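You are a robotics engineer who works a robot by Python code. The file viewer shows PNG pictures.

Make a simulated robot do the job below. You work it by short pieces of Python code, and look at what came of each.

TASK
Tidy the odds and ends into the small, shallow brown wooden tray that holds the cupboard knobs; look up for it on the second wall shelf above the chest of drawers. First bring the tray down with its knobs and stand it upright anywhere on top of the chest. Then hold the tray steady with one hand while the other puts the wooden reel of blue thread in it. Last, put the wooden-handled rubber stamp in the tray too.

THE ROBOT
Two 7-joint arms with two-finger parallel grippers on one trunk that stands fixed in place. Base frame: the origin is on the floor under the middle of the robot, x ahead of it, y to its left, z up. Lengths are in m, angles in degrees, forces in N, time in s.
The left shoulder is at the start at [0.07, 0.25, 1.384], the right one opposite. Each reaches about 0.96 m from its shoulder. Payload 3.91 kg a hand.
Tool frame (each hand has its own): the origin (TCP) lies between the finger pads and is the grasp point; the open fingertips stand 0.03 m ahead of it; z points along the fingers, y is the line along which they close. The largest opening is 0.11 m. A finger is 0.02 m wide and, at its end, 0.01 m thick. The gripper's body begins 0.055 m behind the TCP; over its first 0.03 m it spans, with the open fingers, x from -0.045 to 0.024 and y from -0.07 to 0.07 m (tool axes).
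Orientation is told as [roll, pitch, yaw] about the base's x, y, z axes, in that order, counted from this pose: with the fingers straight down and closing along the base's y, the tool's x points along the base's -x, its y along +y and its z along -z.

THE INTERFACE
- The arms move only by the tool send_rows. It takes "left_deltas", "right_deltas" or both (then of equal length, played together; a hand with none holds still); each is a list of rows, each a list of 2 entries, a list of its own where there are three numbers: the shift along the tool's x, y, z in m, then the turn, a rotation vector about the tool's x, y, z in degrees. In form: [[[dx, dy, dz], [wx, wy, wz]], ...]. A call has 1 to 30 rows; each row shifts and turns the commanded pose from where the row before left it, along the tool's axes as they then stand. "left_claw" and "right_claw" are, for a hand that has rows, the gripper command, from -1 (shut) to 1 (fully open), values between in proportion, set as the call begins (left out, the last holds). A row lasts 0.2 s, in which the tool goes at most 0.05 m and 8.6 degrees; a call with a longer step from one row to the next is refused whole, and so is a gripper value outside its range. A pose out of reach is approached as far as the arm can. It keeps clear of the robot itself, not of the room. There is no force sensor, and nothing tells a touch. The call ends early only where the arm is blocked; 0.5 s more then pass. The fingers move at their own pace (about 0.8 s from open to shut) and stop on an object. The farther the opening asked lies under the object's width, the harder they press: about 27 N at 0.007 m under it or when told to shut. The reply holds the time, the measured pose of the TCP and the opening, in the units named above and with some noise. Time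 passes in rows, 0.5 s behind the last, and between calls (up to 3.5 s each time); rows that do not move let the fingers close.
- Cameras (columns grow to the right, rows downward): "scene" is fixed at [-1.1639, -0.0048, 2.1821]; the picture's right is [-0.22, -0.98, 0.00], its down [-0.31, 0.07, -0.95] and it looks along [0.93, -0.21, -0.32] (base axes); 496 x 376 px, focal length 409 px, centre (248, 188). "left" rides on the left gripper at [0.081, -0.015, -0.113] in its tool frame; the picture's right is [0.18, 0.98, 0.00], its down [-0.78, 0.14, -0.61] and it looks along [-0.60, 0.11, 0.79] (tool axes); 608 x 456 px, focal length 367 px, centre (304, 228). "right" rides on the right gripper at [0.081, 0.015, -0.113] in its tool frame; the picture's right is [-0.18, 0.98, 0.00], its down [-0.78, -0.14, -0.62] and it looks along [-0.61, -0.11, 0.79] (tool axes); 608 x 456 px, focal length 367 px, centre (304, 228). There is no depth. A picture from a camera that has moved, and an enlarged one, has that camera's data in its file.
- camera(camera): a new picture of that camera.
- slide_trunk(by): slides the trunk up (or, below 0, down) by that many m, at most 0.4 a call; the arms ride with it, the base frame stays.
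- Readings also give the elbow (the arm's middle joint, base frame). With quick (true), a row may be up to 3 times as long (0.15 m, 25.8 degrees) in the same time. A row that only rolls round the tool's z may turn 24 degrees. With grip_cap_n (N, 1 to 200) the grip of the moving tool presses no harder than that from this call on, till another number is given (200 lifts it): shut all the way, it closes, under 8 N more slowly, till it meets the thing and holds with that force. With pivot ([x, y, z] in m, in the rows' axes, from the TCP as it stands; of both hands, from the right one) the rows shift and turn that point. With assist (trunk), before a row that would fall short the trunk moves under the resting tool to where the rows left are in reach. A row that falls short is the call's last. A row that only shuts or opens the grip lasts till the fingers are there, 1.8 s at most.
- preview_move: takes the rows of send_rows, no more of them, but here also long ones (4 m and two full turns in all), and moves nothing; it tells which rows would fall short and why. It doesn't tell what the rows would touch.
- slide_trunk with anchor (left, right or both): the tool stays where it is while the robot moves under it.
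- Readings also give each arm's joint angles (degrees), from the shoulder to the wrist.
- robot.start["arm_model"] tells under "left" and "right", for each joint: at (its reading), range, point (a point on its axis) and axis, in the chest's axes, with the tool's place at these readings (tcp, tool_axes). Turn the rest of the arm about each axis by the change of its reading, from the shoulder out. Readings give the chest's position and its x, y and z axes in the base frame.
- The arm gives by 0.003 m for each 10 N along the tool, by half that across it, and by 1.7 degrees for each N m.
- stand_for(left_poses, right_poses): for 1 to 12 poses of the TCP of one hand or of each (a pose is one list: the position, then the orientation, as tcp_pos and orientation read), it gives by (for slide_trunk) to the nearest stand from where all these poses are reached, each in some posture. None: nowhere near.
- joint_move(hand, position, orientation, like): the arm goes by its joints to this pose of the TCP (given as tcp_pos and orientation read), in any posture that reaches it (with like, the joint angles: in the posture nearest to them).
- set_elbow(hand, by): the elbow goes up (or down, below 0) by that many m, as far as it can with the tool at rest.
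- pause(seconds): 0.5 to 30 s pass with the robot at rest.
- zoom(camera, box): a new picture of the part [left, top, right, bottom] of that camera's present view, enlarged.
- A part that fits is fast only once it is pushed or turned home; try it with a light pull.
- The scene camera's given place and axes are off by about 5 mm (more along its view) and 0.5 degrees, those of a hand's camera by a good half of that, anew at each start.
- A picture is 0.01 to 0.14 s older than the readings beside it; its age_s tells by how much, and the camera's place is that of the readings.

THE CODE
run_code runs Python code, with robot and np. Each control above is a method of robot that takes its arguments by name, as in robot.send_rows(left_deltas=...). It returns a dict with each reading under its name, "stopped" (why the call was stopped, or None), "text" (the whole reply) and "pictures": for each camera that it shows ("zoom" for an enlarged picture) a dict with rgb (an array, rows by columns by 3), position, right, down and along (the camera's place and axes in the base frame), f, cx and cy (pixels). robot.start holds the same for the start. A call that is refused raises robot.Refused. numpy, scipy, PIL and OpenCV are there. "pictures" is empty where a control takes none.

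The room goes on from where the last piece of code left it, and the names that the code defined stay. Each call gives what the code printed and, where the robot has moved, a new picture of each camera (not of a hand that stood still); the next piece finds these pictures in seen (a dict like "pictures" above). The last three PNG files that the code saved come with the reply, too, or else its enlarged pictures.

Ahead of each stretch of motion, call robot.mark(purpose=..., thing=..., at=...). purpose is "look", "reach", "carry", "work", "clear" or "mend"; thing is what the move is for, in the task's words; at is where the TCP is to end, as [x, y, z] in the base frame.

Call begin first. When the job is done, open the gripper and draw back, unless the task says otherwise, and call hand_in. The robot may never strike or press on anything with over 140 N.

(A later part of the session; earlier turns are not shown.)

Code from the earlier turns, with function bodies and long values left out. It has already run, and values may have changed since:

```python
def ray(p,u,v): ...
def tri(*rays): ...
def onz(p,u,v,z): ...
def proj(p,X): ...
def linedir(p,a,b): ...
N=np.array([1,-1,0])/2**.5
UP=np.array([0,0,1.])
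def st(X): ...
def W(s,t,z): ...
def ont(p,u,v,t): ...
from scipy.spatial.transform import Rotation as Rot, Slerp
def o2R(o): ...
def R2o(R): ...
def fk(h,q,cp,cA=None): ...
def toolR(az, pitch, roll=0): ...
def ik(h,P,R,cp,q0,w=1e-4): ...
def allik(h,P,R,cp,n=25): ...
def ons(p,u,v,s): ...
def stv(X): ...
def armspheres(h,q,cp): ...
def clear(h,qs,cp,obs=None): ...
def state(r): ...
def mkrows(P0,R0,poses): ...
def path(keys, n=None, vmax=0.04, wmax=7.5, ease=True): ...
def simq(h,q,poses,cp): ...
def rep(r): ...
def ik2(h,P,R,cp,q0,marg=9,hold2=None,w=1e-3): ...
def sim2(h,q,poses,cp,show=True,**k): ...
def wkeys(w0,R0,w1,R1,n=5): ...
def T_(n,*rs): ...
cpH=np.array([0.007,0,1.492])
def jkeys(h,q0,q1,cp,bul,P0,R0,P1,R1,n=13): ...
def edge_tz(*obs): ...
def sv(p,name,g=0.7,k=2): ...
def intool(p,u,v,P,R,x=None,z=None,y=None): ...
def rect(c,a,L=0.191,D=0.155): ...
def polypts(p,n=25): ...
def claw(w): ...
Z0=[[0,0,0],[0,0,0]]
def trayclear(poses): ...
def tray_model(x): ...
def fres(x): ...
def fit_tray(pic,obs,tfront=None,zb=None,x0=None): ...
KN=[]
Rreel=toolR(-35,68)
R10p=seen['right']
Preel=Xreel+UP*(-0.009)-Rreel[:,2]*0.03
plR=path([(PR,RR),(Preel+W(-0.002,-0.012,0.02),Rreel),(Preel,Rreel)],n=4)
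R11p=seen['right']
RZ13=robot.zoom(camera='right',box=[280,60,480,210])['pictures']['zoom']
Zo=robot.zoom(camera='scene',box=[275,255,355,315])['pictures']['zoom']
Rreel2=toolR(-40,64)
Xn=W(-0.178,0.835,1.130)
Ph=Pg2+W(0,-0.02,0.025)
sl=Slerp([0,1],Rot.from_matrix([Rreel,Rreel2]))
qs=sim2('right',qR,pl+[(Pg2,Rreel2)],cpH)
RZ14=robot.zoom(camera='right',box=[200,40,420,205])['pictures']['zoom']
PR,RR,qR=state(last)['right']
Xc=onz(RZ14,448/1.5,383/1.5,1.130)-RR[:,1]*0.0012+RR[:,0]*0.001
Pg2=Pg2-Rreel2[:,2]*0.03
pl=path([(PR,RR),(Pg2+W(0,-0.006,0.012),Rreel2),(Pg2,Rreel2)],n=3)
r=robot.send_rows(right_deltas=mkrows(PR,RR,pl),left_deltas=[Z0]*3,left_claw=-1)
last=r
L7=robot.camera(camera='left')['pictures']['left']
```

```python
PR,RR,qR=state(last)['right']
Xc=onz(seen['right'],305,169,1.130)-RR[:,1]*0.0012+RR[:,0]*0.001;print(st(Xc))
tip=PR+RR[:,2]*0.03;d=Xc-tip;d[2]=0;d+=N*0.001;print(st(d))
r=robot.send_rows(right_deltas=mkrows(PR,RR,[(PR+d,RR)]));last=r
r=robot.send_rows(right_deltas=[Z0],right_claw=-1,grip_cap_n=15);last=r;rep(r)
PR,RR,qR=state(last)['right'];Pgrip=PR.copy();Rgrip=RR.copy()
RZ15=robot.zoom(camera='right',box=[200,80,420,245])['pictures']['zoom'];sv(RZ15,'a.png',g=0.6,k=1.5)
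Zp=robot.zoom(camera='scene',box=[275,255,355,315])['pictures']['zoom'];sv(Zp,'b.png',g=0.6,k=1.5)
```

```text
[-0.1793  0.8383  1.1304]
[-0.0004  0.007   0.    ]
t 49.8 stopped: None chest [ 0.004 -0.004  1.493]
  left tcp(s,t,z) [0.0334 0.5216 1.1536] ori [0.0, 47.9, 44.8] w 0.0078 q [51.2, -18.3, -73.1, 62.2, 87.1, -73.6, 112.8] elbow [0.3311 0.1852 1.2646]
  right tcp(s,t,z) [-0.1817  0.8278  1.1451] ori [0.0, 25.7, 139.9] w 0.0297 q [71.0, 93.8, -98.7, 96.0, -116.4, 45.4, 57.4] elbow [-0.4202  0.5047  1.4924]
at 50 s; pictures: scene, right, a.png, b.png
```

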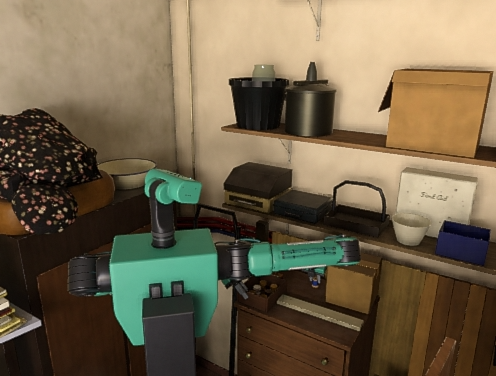

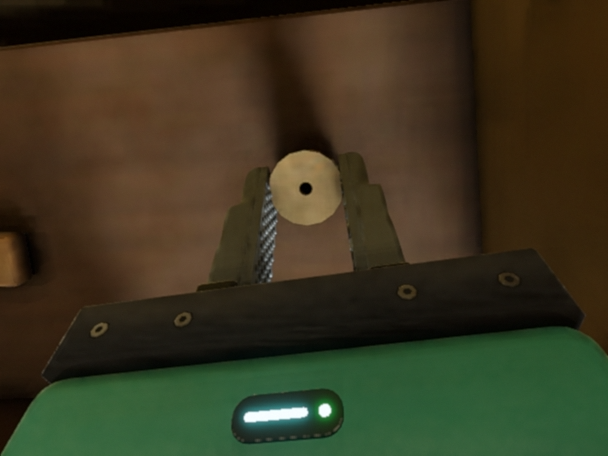

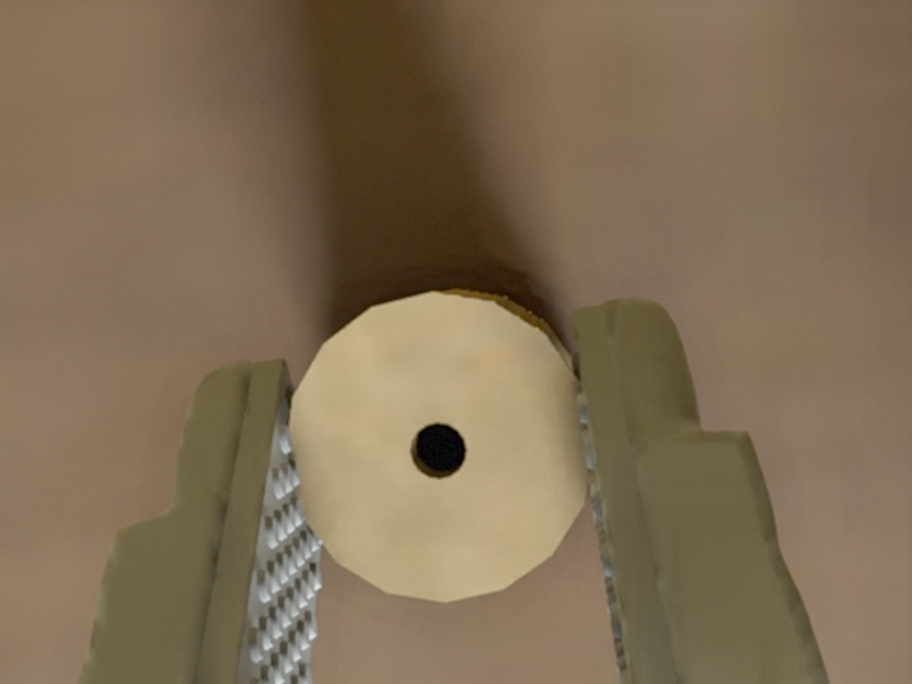

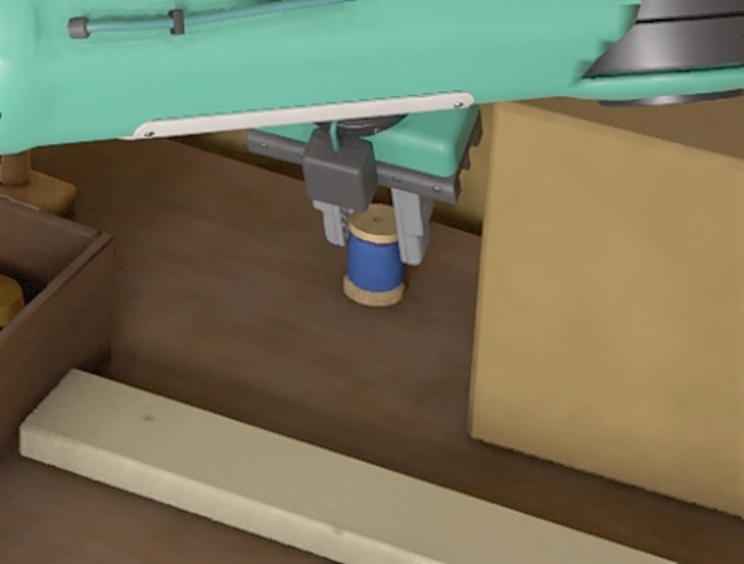

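```python
PR,RR,qR=state(last)['right']
reel_loc=RR.T@(onz(RZ15,439/1.5,448/1.5,1.130)-RR[:,1]*0.0012+RR[:,0]*0.001-PR);print(reel_loc.round(4))
Rput=toolR(47,64);C1=W(-0.0135,0.5897,0)
def tcp_for(xy,ztop,R): return np.r_[xy[:2],ztop]-R@reel_loc
Phv=tcp_for(C1,1.190,Rput)
keys=[(PR,RR),(PR+W(0.004,-0.025,0.022),RR),(W(-0.165,0.725,1.208),toolR(-22,64)),(W(-0.12,0.645,1.232),toolR(10,64)),(W(-0.055,0.597,1.230),toolR(38,64)),(Phv,Rput)]
pl=path(keys,vmax=0.036,wmax=7.5)
qs=sim2('right',qR,pl,cpH);print(clear('right',qs,cpH))
rows=mkrows(PR,RR,pl);pv=robot.preview_move(right_deltas=rows)['text'];print(pv)
```

```text
[ 0.0033 -0.0016  0.0179]
[  71.   95.  -98.   99. -117.   47.   58.] el [-0.421  0.498  1.496] wr [-0.186  0.732  1.33 ] tcp [-0.179  0.814  1.158] 
[  72.   99.  -97.  105. -117.   48.   55.] el [-0.438  0.478  1.504] wr [-0.188  0.704  1.35 ] tcp [-0.175  0.785  1.178] 
[  72.  104.  -96.  111. -116.   48.   49.] el [-0.454  0.456  1.514] wr [-0.194  0.674  1.366] tcp [-0.172  0.754  1.195] 
[  72.  107.  -95.  116. -114.   47.   43.] el [-0.466  0.437  1.521] wr [-0.198  0.648  1.379] tcp [-0.165  0.725  1.208] 
[  71.  109.  -94.  119. -111.   46.   35.] el [-0.472  0.426  1.526] wr [-0.198  0.632  1.387] tcp [-0.156  0.704  1.216] 
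[  71.  111.  -93.  122. -108.   45.   27.] el [-0.477  0.416  1.531] wr [-0.198  0.618  1.394] tcp [-0.147  0.684  1.224] 
[  71.  112.  -93.  124. -104.   44.   18.] el [-0.48   0.41   1.534] wr [-0.196  0.608  1.4  ] tcp [-0.137  0.666  1.229] 
[  71.  112.  -92.  126. -101.   44.   10.] el [-0.48   0.409  1.535] wr [-0.191  0.6    1.402] tcp [-0.125  0.65   1.232] 
[ 70. 111. -92. 127. -98.  44.   3.] el [-0.478  0.413  1.534] wr [-0.182  0.594  1.403] tcp [-0.11   0.636  1.232] 
[ 70. 110. -92. 128. -96.  44.  -4.] el [-0.474  0.421  1.531] wr [-0.171  0.59   1.402] tcp [-0.094  0.622  1.232] 
[ 71. 108. -92. 128. -93.  45. -10.] el [-0.469  0.432  1.527] wr [-0.157  0.588  1.402] tcp [-0.077  0.61   1.231] 
[ 71. 106. -91. 129. -91.  46. -16.] el [-0.461  0.445  1.521] wr [-0.141  0.587  1.401] tcp [-0.058  0.599  1.23 ] 
[ 70. 101. -92. 127. -90.  46. -22.] el [-0.445  0.469  1.512] wr [-0.119  0.591  1.387] tcp [-0.036  0.592  1.216] 
[ 70.  99. -93. 126. -91.  45. -24.] el [-0.435  0.482  1.506] wr [-0.108  0.595  1.375] tcp [-0.024  0.592  1.205] 
{'chest': (0.037, 0, 'tip'), 'shelf1': (0.03, 0, 'fore'), 'cbox': (0.007, 0, 'body'), 'tray': (0.016, 13, 'tip')}
every row is in reach
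at 50 s; pictures: scene
```

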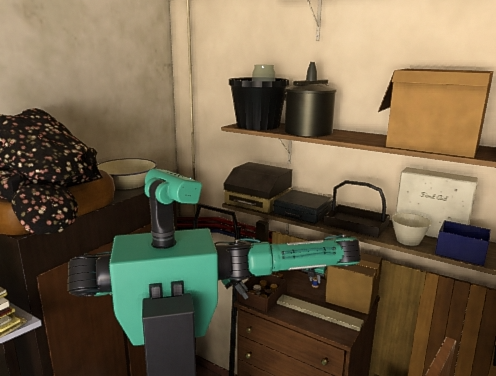

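```python
reel_loc[1]=0
Phv=tcp_for(C1,1.190,Rput);keys[-1]=(Phv,Rput);pl=path(keys,vmax=0.036,wmax=7.5)
robot.mark(purpose='carry',thing='wooden reel of blue thread',at=tcp_for(C1,1.138,Rput).round(3).tolist())
r=robot.send_rows(right_deltas=mkrows(PR,RR,pl));last=r;rep(r);print(st(Phv))
R12p=robot.camera(camera='right')['pictures']['right'];L8=robot.camera(camera='left')['pictures']['left']
RZ16=robot.zoom(camera='right',box=[160,30,460,255])['pictures']['zoom'];sv(RZ16,'a.png',g=0.55,k=2)
LZ11=robot.zoom(camera='left',box=[0,0,340,255])['pictures']['zoom'];sv(LZ11,'b.png',g=0.55,k=2)
```

```text
t 53.1 stopped: None chest [ 0.004 -0.004  1.493]
  left tcp(s,t,z) [0.0334 0.5218 1.1536] ori [0.1, 48.0, 44.8] w 0.0078 q [51.4, -18.3, -73.3, 62.3, 87.3, -73.4, 112.8] elbow [0.334  0.1825 1.2641]
  right tcp(s,t,z) [-0.0228  0.5889  1.2024] ori [0.1, 25.9, -133.0] w 0.0296 q [71.9, 98.8, -94.7, 127.2, -92.3, 45.9, -21.9] elbow [-0.4366  0.4816  1.5041]
[-0.0243  0.5901  1.2046]
at 53 s; pictures: scene, right, a.png, b.png
```

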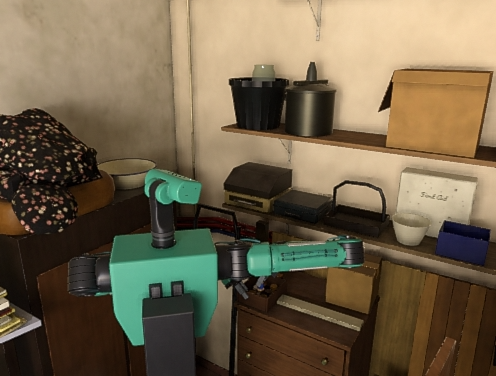

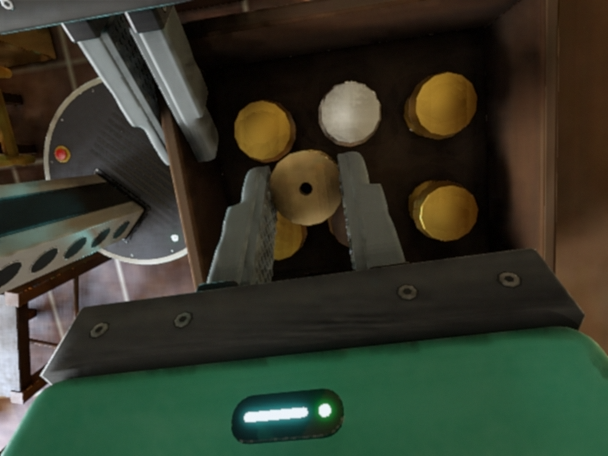

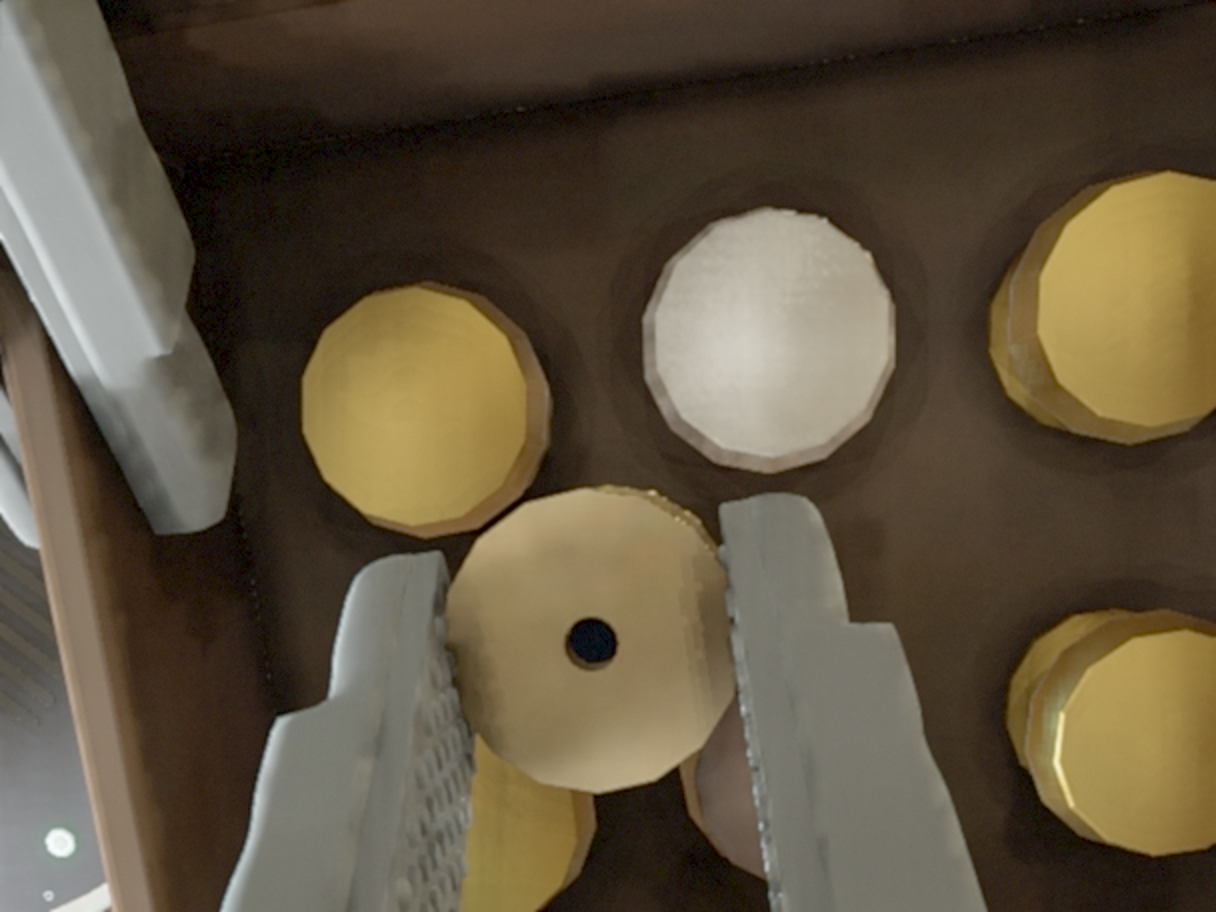

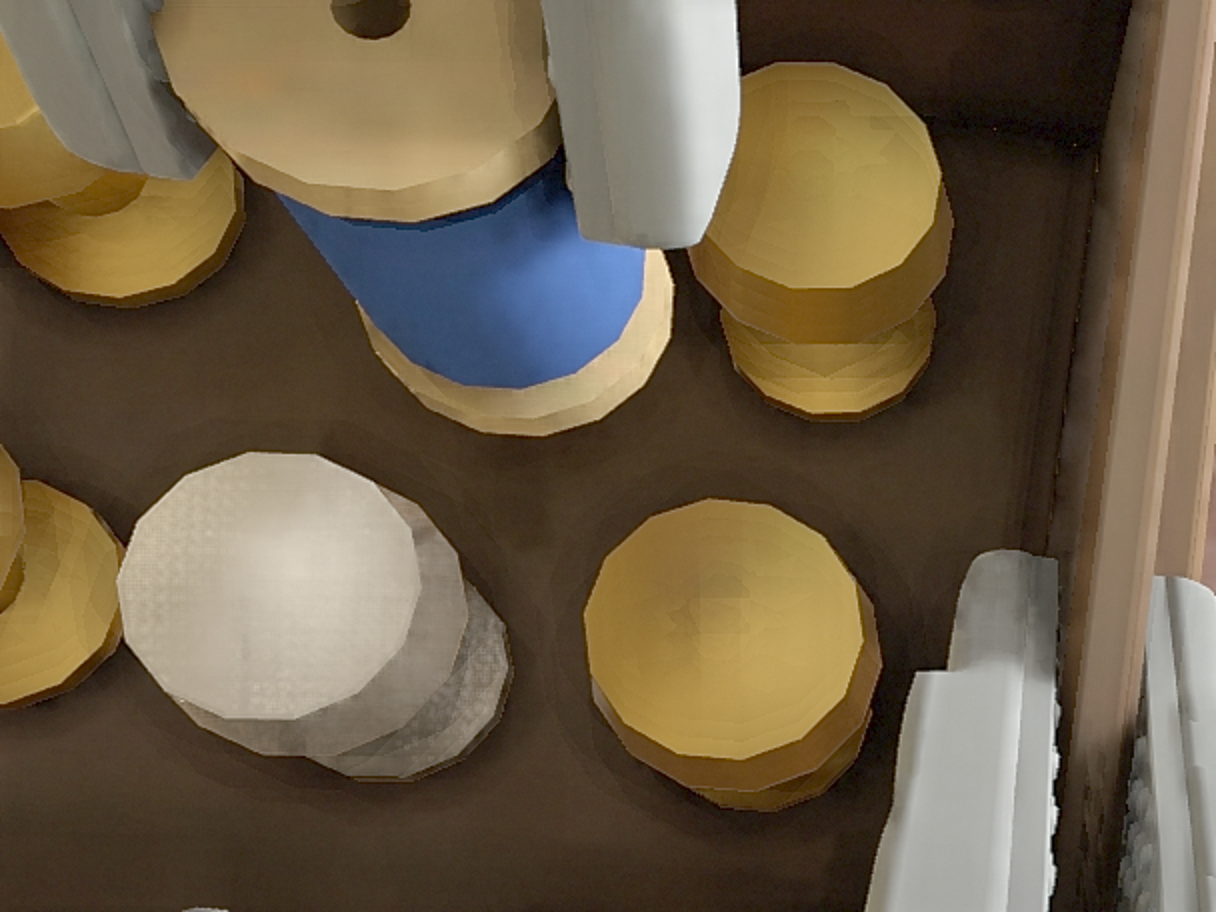

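```python
PR,RR,qR=state(last)['right']
zk=1.1318
fl=onz(RZ16,414/2,405/2,zk);ml=onz(RZ16,771/2,333/2,zk);print('FL',st(fl),'ML',st(ml),'earlier',st(KN[0]),st(KN[1]))
off=((fl-KN[0])+(ml-KN[1]))/2;off[2]=0
ztop=(PR+RR@reel_loc)[2];rt=onz(RZ16,591/2,642/2,ztop);print('reel top',st(rt),'by kinematics',st(PR+RR@reel_loc))
C=(KN[0]+KN[1]+KN[3]+KN[4])/4+off;print('centre',st(C))
print('left cam: knobs',st(onz(LZ11,724/2,628/2,zk+.001)),st(onz(LZ11,270/2,585/2,zk+.001)),st(onz(LZ11,815/2,175/2,zk+.001)),'reel bottom front',st(onz(LZ11,535/2,436/2,ztop-0.043)),'top hole',st(onz(LZ11,371/2,8/2,ztop)))
print('floor',edge_tz((RZ16,262/2,640/2),(LZ11,1078/2,300/2)))
```

```text
FL [0.0151 0.5659 1.1318] ML [0.0179 0.6148 1.1318] earlier [0.0147 0.5657 1.1321] [0.0179 0.6148 1.1314]
reel top [-0.0143  0.5906  1.1878] by kinematics [-0.012   0.5885  1.1878]
centre [-0.0132  0.5898  1.1318]
left cam: knobs [0.0177 0.5646 1.1328] [0.0207 0.6158 1.1328] [-0.0438  0.5631  1.1328] reel bottom front [0.0025 0.5862 1.1448] top hole [-0.0136  0.5904  1.1878]
floor (array([0.525 , 1.0854]), array([0., 0.]))
at 53 s; pictures: none, as the robot has not moved
```

```python
d=W(0.0007,-0.0005,0)
pl=[(PR+d+UP*h,RR) for h in(-0.010,-0.026,-0.040,-0.0475,-0.050)]
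r=robot.send_rows(right_deltas=mkrows(PR,RR,pl));last=r;rep(r);print(st(pl[-1][0]))
LZ12=robot.zoom(camera='left',box=[0,0,340,255])['pictures']['zoom'];sv(LZ12,'b.png',g=0.55,k=2)
RZ17=robot.zoom(camera='right',box=[160,30,460,255])['pictures']['zoom'];sv(RZ17,'a.png',g=0.55,k=1.5)
```

```text
t 54.3 stopped: None chest [ 0.004 -0.004  1.493]
  left tcp(s,t,z) [0.0334 0.5218 1.1536] ori [0.1, 47.8, 44.8] w 0.0078 q [51.4, -18.3, -73.3, 62.3, 87.3, -73.4, 112.9] elbow [0.334  0.1825 1.2641]
  right tcp(s,t,z) [-0.024   0.5885  1.1557] ori [0.2, 25.9, -133.0] w 0.0296 q [67.6, 95.8, -98.2, 124.4, -96.9, 39.0, -20.8] elbow [-0.4252  0.4962  1.4957]
[-0.0221  0.5884  1.1524]
at 54 s; pictures: scene, right, b.png, a.png
```

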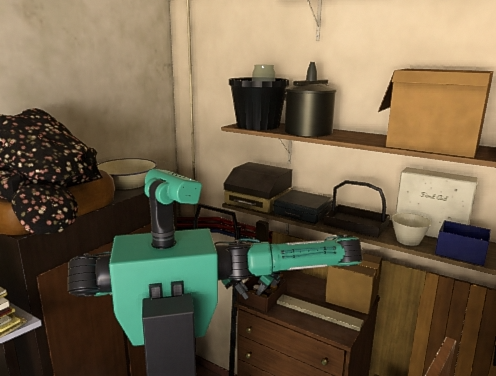

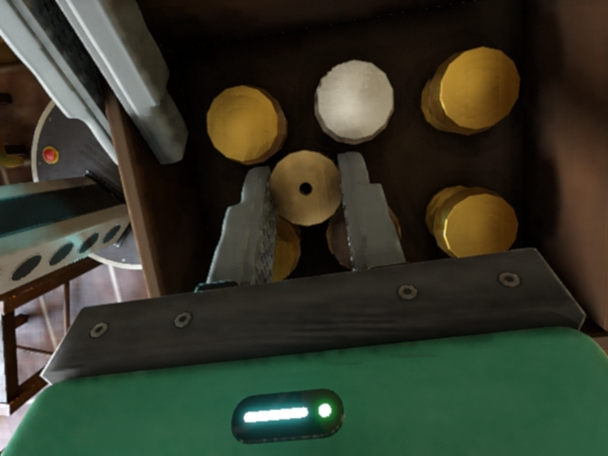

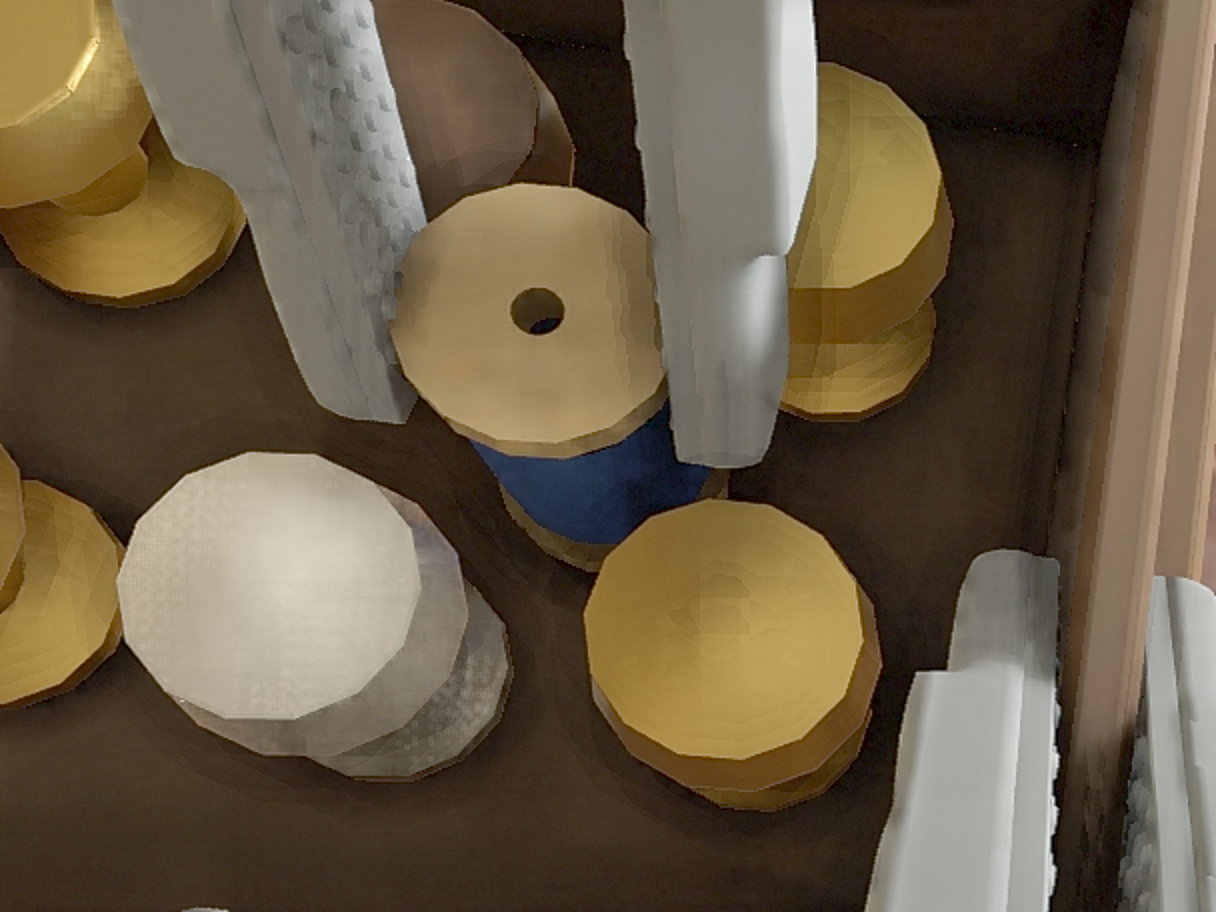

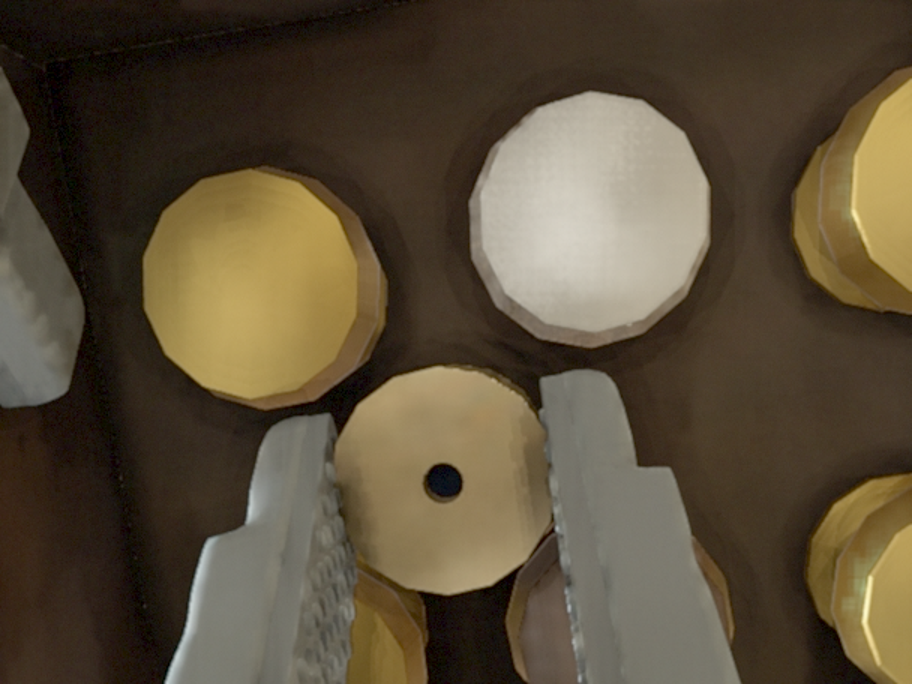

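```python
T_('reel top held',ray(RZ17,443/1.5,481/1.5),ray(LZ12,538/2,311/2))
PR,RR,qR=state(last)['right']
robot.mark(purpose='clear',thing='wooden reel of blue thread',at=(PR+UP*0.04).round(3).tolist())
r=robot.send_rows(right_deltas=mkrows(PR,RR,[(PR+UP*0.0015,RR)]),right_claw=claw(0.040));last=r;rep(r)
LZ13=robot.zoom(camera='left',box=[0,0,340,255])['pictures']['zoom'];sv(LZ13,'b.png',g=0.55,k=1.5)
RZ18=robot.zoom(camera='right',box=[160,30,460,255])['pictures']['zoom'];sv(RZ18,'a.png',g=0.55,k=1.5)
```

```text
reel top held [-0.0152  0.59    1.1402] [0.0006 0.0006]
t 55.1 stopped: None chest [ 0.004 -0.004  1.493]
  left tcp(s,t,z) [0.0334 0.5218 1.1536] ori [0.1, 47.8, 44.8] w 0.0078 q [51.4, -18.3, -73.3, 62.3, 87.3, -73.4, 112.9] elbow [0.334  0.1825 1.2641]
  right tcp(s,t,z) [-0.0226  0.5891  1.1554] ori [0.0, 25.9, -133.1] w 0.0397 q [67.7, 95.7, -98.1, 124.3, -96.6, 39.3, -20.9] elbow [-0.4252  0.4962  1.4957]
at 55 s; pictures: scene, right, b.png, a.png
```

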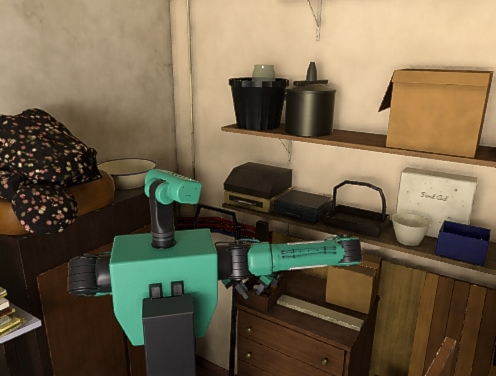

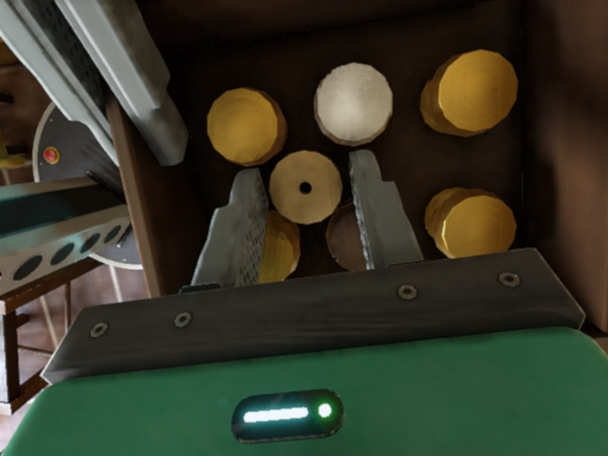

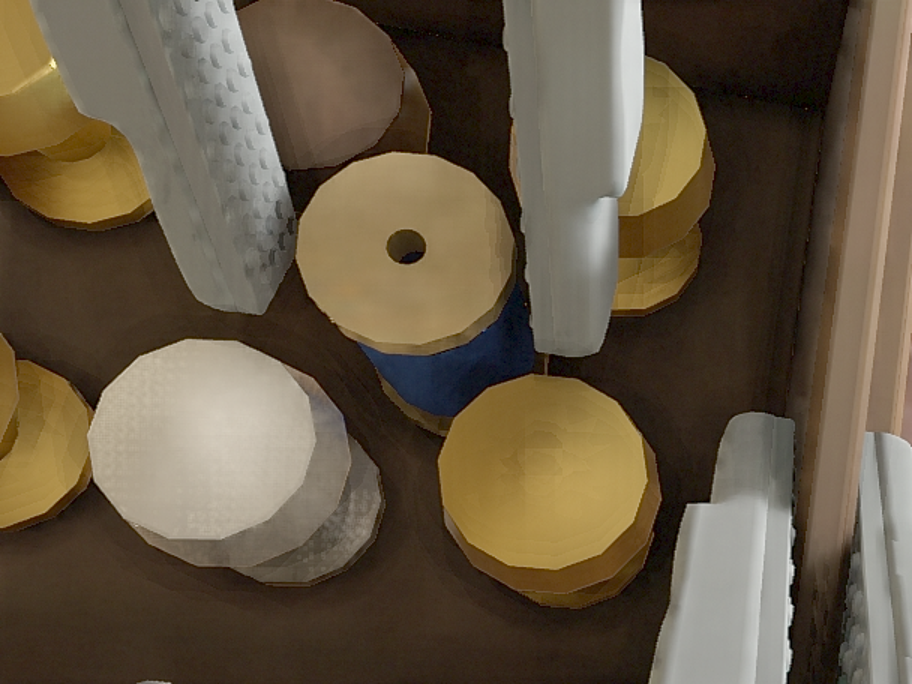

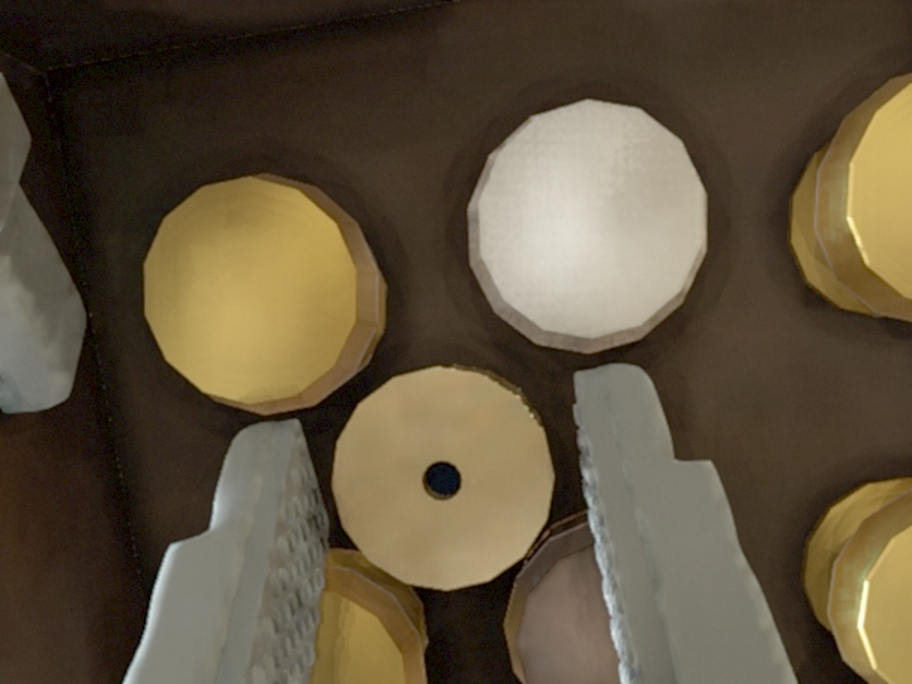

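```python
PR,RR,qR=state(last)['right']
P1=PR+W(-0.003,0,0.028)
r=robot.send_rows(right_deltas=mkrows(PR,RR,[(PR+W(-0.001,0,0.012),RR),(P1,RR)]));last=r
Rv=toolR(45,90);Pv=W(-0.0137,0.659,1.146+0.03)
pl=path([(P1,RR),(W(-0.02,0.625,1.183),toolR(46,77)),(Pv,Rv)],n=5)
qs=sim2('right',np.array(r['right_joint angles']),pl+[(Pv-UP*0.046,Rv)],cpH);print(clear('right',qs,cpH))
robot.mark(purpose='work',thing='two cupboard knobs, eased apart to make room for the rubber stamp',at=(Pv-UP*0.045).round(3).tolist())
if r['stopped'] is None:
    r=robot.send_rows(right_deltas=mkrows(P1,RR,pl),right_claw=claw(0.001));last=r;rep(r)
RZ19=robot.zoom(camera='right',box=[160,0,460,225])['pictures']['zoom'];sv(RZ19,'a.png',g=0.55,k=2)
LZ14=robot.zoom(camera='left',box=[0,0,340,255])['pictures']['zoom'];sv(LZ14,'b.png',g=0.55,k=1.5)
```

```text
[ 69.  96. -94. 124. -94.  47. -21.] el [-0.423  0.496  1.499] wr [-0.096  0.601  1.359] tcp [-0.024  0.599  1.183] 
[ 71.  92. -93. 121. -96.  56. -18.] el [-0.406  0.514  1.49 ] wr [-0.073  0.618  1.366] tcp [-0.021  0.617  1.183] 
[ 72.  88. -92. 118. -97.  64. -16.] el [-0.387  0.532  1.482] wr [-0.049  0.635  1.37 ] tcp [-0.018  0.635  1.182] 
[ 73.  84. -92. 114. -99.  71. -14.] el [-0.365  0.549  1.474] wr [-0.025  0.652  1.368] tcp [-0.015  0.652  1.178] 
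[ 73.  82. -92. 112. -99.  74. -14.] el [-0.354  0.556  1.471] wr [-0.014  0.659  1.366] tcp [-0.014  0.659  1.176] 
[  69.   80.  -94.  110. -102.   68.  -13.] el [-0.343  0.563  1.46 ] wr [-0.014  0.659  1.32 ] tcp [-0.014  0.659  1.13 ] 
{'chest': (0.006, 5, 'tip'), 'shelf1': (0.079, 4, 'fore'), 'cbox': (0.131, 5, 'fore'), 'tray': (-0.012, 3, 'tip')}
t 57.4 stopped: None chest [ 0.005 -0.004  1.496]
  left tcp(s,t,z) [0.0337 0.5218 1.1536] ori [0.0, 47.9, 44.8] w 0.0078 q [51.2, -18.3, -73.5, 62.0, 87.3, -73.3, 112.5] elbow [0.3322 0.1851 1.2673]
  right tcp(s,t,z) [-0.0144  0.6592  1.1786] ori [-0.1, -0.1, -134.8] w 0.0071 q [73.2, 82.3, -91.5, 112.8, -99.5, 74.1, -13.3] elbow [-0.3562  0.5538  1.4727]
at 57 s; pictures: scene, right, a.png, b.png
```

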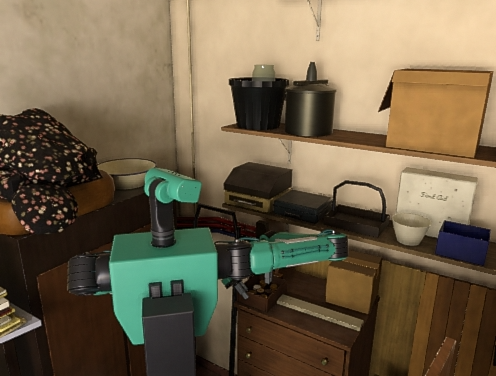

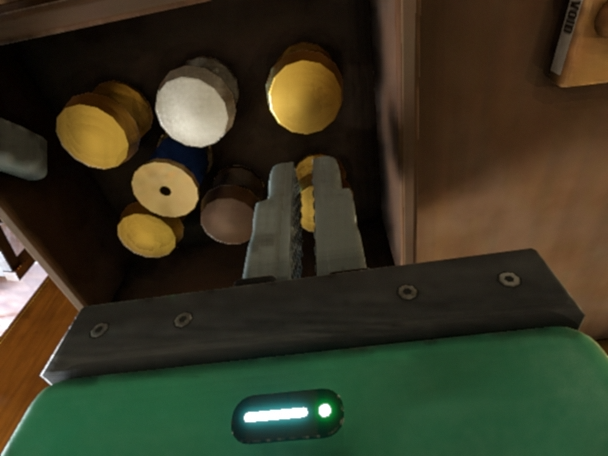

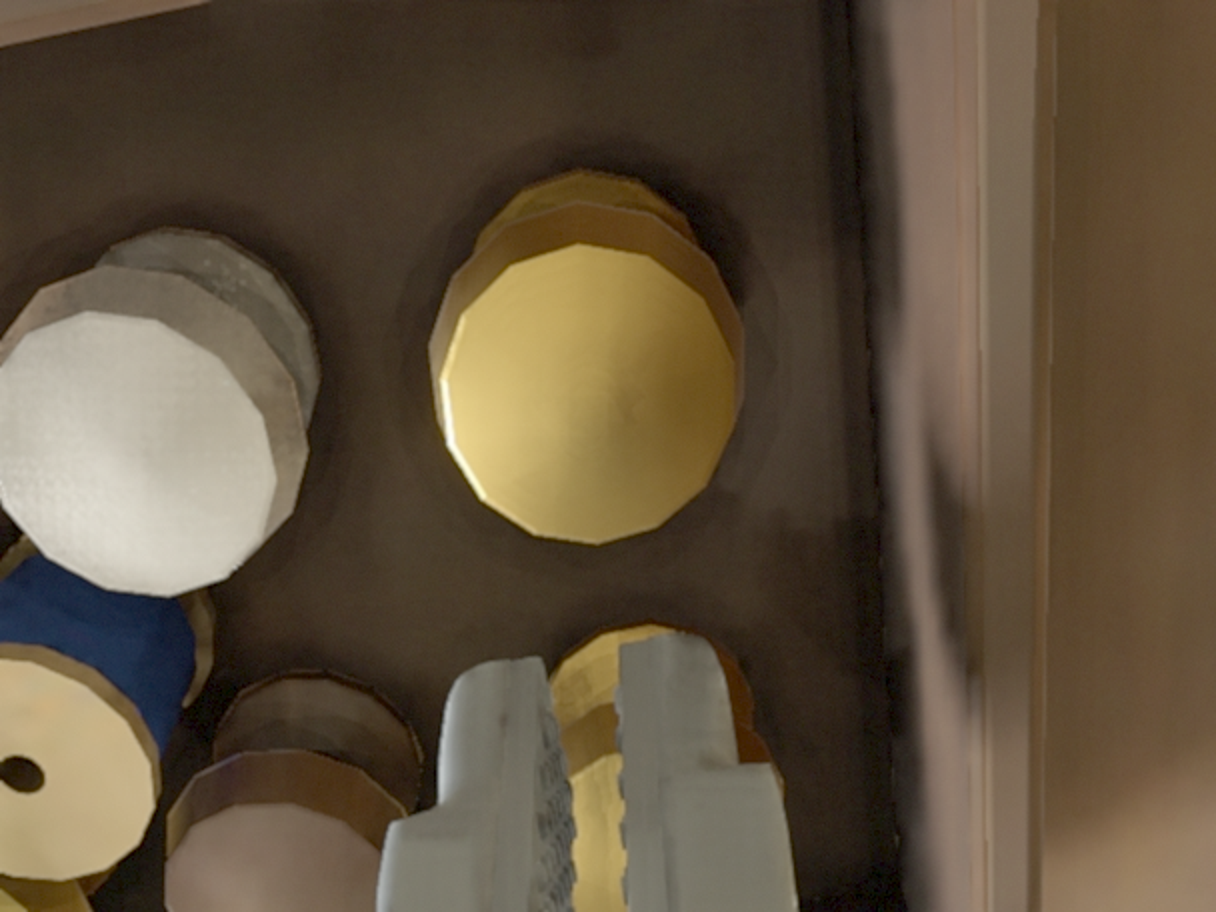

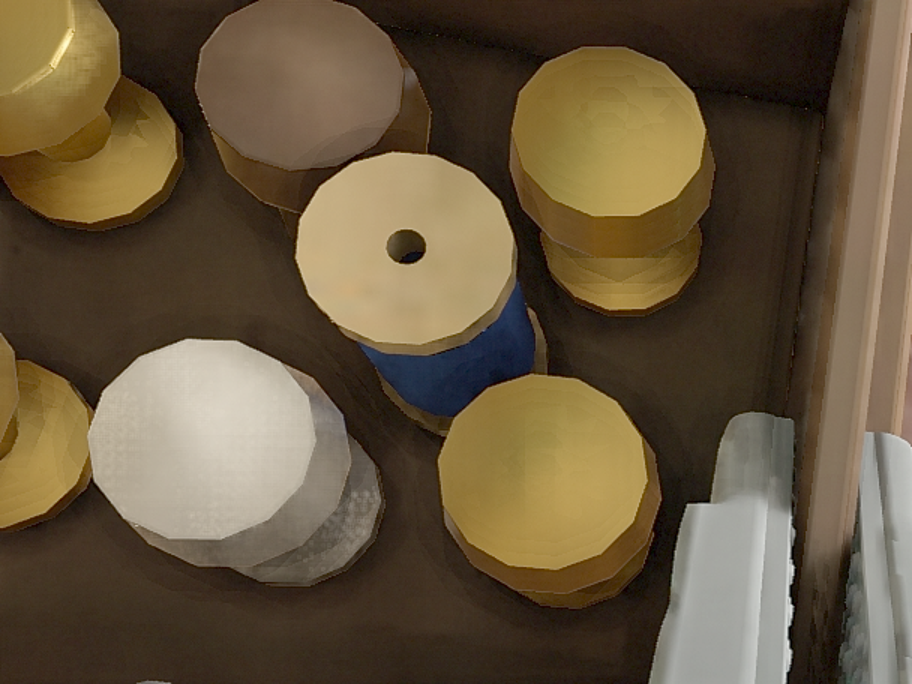

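```python
PR,RR,qR=state(last)['right']
bl=onz(RZ19,590/2,394/2,zk);mlk=onz(RZ19,130/2,453/2,zk);print('BL',st(bl),'ML',st(mlk),'earlier',st(KN[2]),st(KN[1]))
print('BL near edge',st(onz(RZ19,597/2,544/2,zk)),'far edge',st(onz(RZ19,580/2,244/2,zk)),'BR top edge',st(onz(RZ19,600/2,757/2,zk)),'MR top edge',st(onz(RZ19,285/2,804/2,zk)))
print('tips',intool(RZ19,543/2,657/2,PR,RR,z=0.03),intool(RZ19,620/2,645/2,PR,RR,z=0.03))
print('R12',[st(onz(R12p,*uv,zk)) for uv in [(446,104),(449,212)]])
print('back wall inner/outer',st(onz(RZ19,955/2,400/2,1.156)),st(onz(RZ19,1050/2,400/2,1.156)))
print(robot.camera(camera='scene').get('right_width'))
```

```text
BL [0.0151 0.6663 1.1318] ML [0.0176 0.6161 1.1318] earlier [0.0158 0.6653 1.1311] [0.0179 0.6148 1.1314]
BL near edge [-0.0015  0.6641  1.1318] far edge [0.0299 0.6679 1.1318] BR top edge [-0.0291  0.6597  1.1318] MR top edge [-0.029   0.6192  1.1318]
tips [ 0.0087 -0.0016  0.03  ] [0.0086 0.0067 0.03  ]
R12 [array([0.0153, 0.6648, 1.1318]), array([-0.0425,  0.6637,  1.1318])]
back wall inner/outer [0.0166 0.6998 1.156 ] [0.0151 0.7082 1.156 ]
None
at 57 s; pictures: none, as the robot has not moved
```

```python
s0_=-0.0130;t0_=0.662
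pts=[(s0_,t0_,1.166),(s0_,t0_,1.150),(s0_,t0_,1.136),(s0_,t0_,1.1305)]
pl=[(W(*p),Rv) for p in pts]
r=robot.send_rows(right_deltas=mkrows(PR,RR,pl));last=r;rep(r)
RZ20=robot.zoom(camera='right',box=[160,0,460,225])['pictures']['zoom'];sv(RZ20,'a.png',g=0.55,k=1.5)
LZ15=robot.zoom(camera='left',box=[0,0,340,255])['pictures']['zoom'];sv(LZ15,'b.png',g=0.55,k=1.5)
```

```text
t 58.6 stopped: None chest [ 0.005 -0.004  1.496]
  left tcp(s,t,z) [0.0336 0.5218 1.1536] ori [0.0, 47.9, 44.8] w 0.0078 q [51.2, -18.3, -73.5, 62.1, 87.2, -73.3, 112.6] elbow [0.3322 0.1851 1.2673]
  right tcp(s,t,z) [-0.0118  0.6632  1.1286] ori [0.2, 0.3, -134.9] w 0.0001 q [68.7, 79.8, -93.4, 109.5, -102.7, 68.0, -12.7] elbow [-0.3416  0.5604  1.464 ]
at 59 s; pictures: scene, right, a.png, b.png
```

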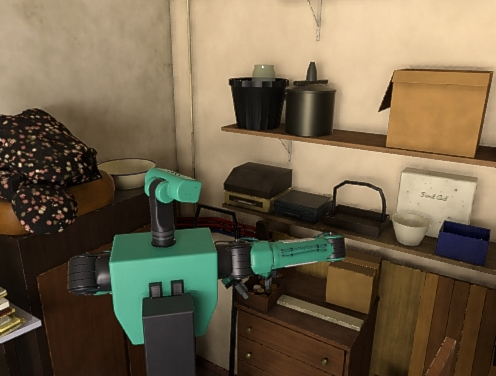

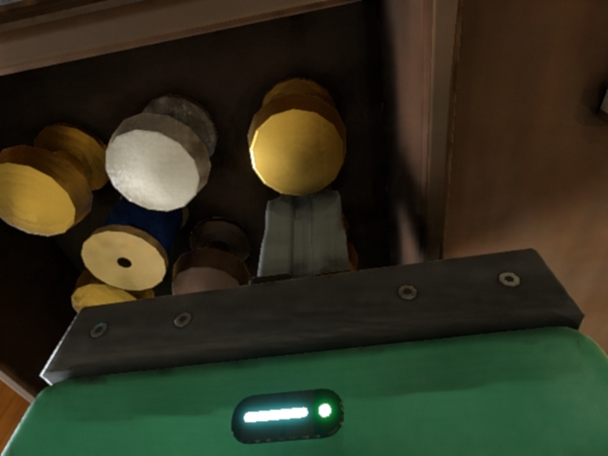

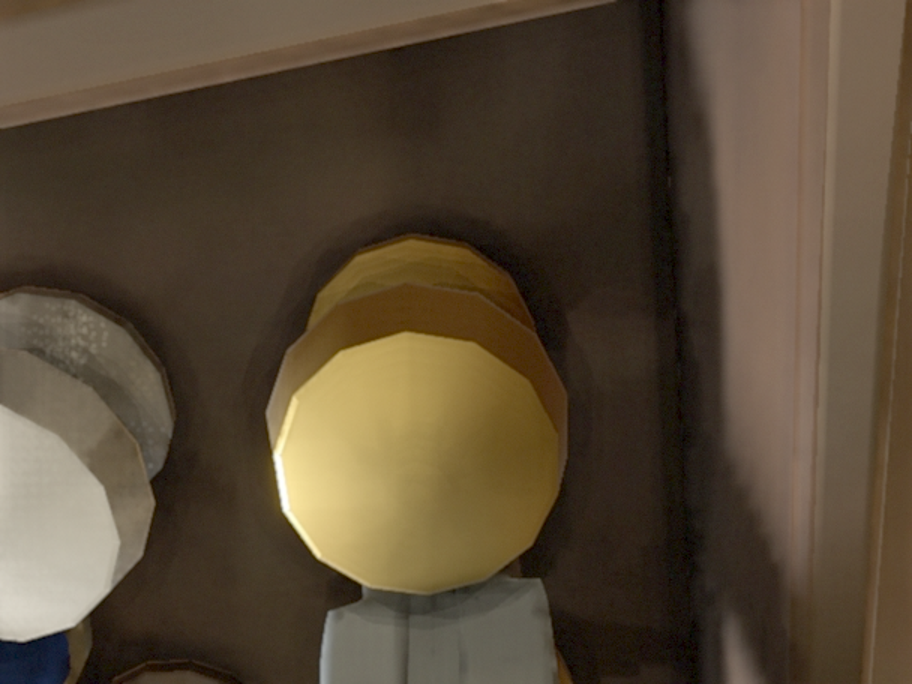

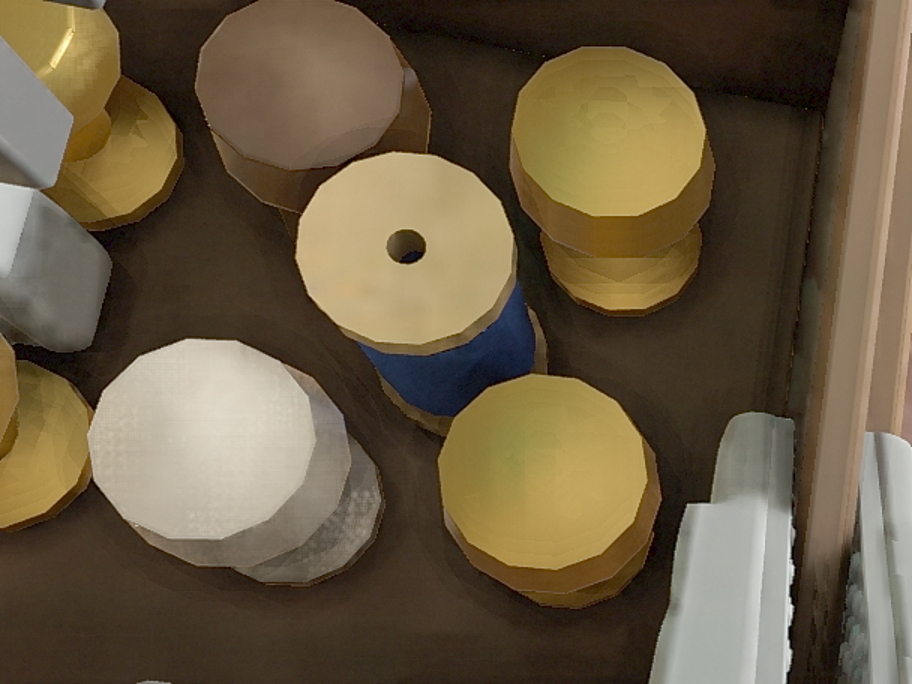

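```python
PR,RR,qR=state(last)['right']
pts=[(0.004,0),(0.008,0),(0.012,0),(0.012,0),(0.004,0),(-0.004,0),(-0.009,0),(-0.0135,0),(-0.0135,0),(-0.003,0.002),(-0.001,0.02),(-0.001,0.048)]
pl=[(PR+W(a_,0,b_+0.0003),RR) for a_,b_ in pts]
r=robot.send_rows(right_deltas=mkrows(PR,RR,pl));last=r;rep(r)
RZ21=robot.zoom(camera='right',box=[160,0,460,225])['pictures']['zoom'];sv(RZ21,'a.png',g=0.55,k=1.5)
LZ16=robot.zoom(camera='left',box=[0,0,340,255])['pictures']['zoom'];sv(LZ16,'b.png',g=0.55,k=1.5)
```

```text
t 61.4 stopped: None chest [ 0.005 -0.004  1.496]
  left tcp(s,t,z) [0.0335 0.5217 1.1536] ori [0.0, 47.9, 44.8] w 0.0078 q [51.2, -18.3, -73.5, 62.1, 87.2, -73.3, 112.6] elbow [0.3322 0.1851 1.2673]
  right tcp(s,t,z) [-0.0139  0.6621  1.1795] ori [0.3, 0.3, -134.9] w 0.0001 q [71.3, 82.5, -89.1, 112.8, -99.7, 74.3, -13.4] elbow [-0.3567  0.5566  1.4737]
at 61 s; pictures: scene, right, a.png, b.png
```

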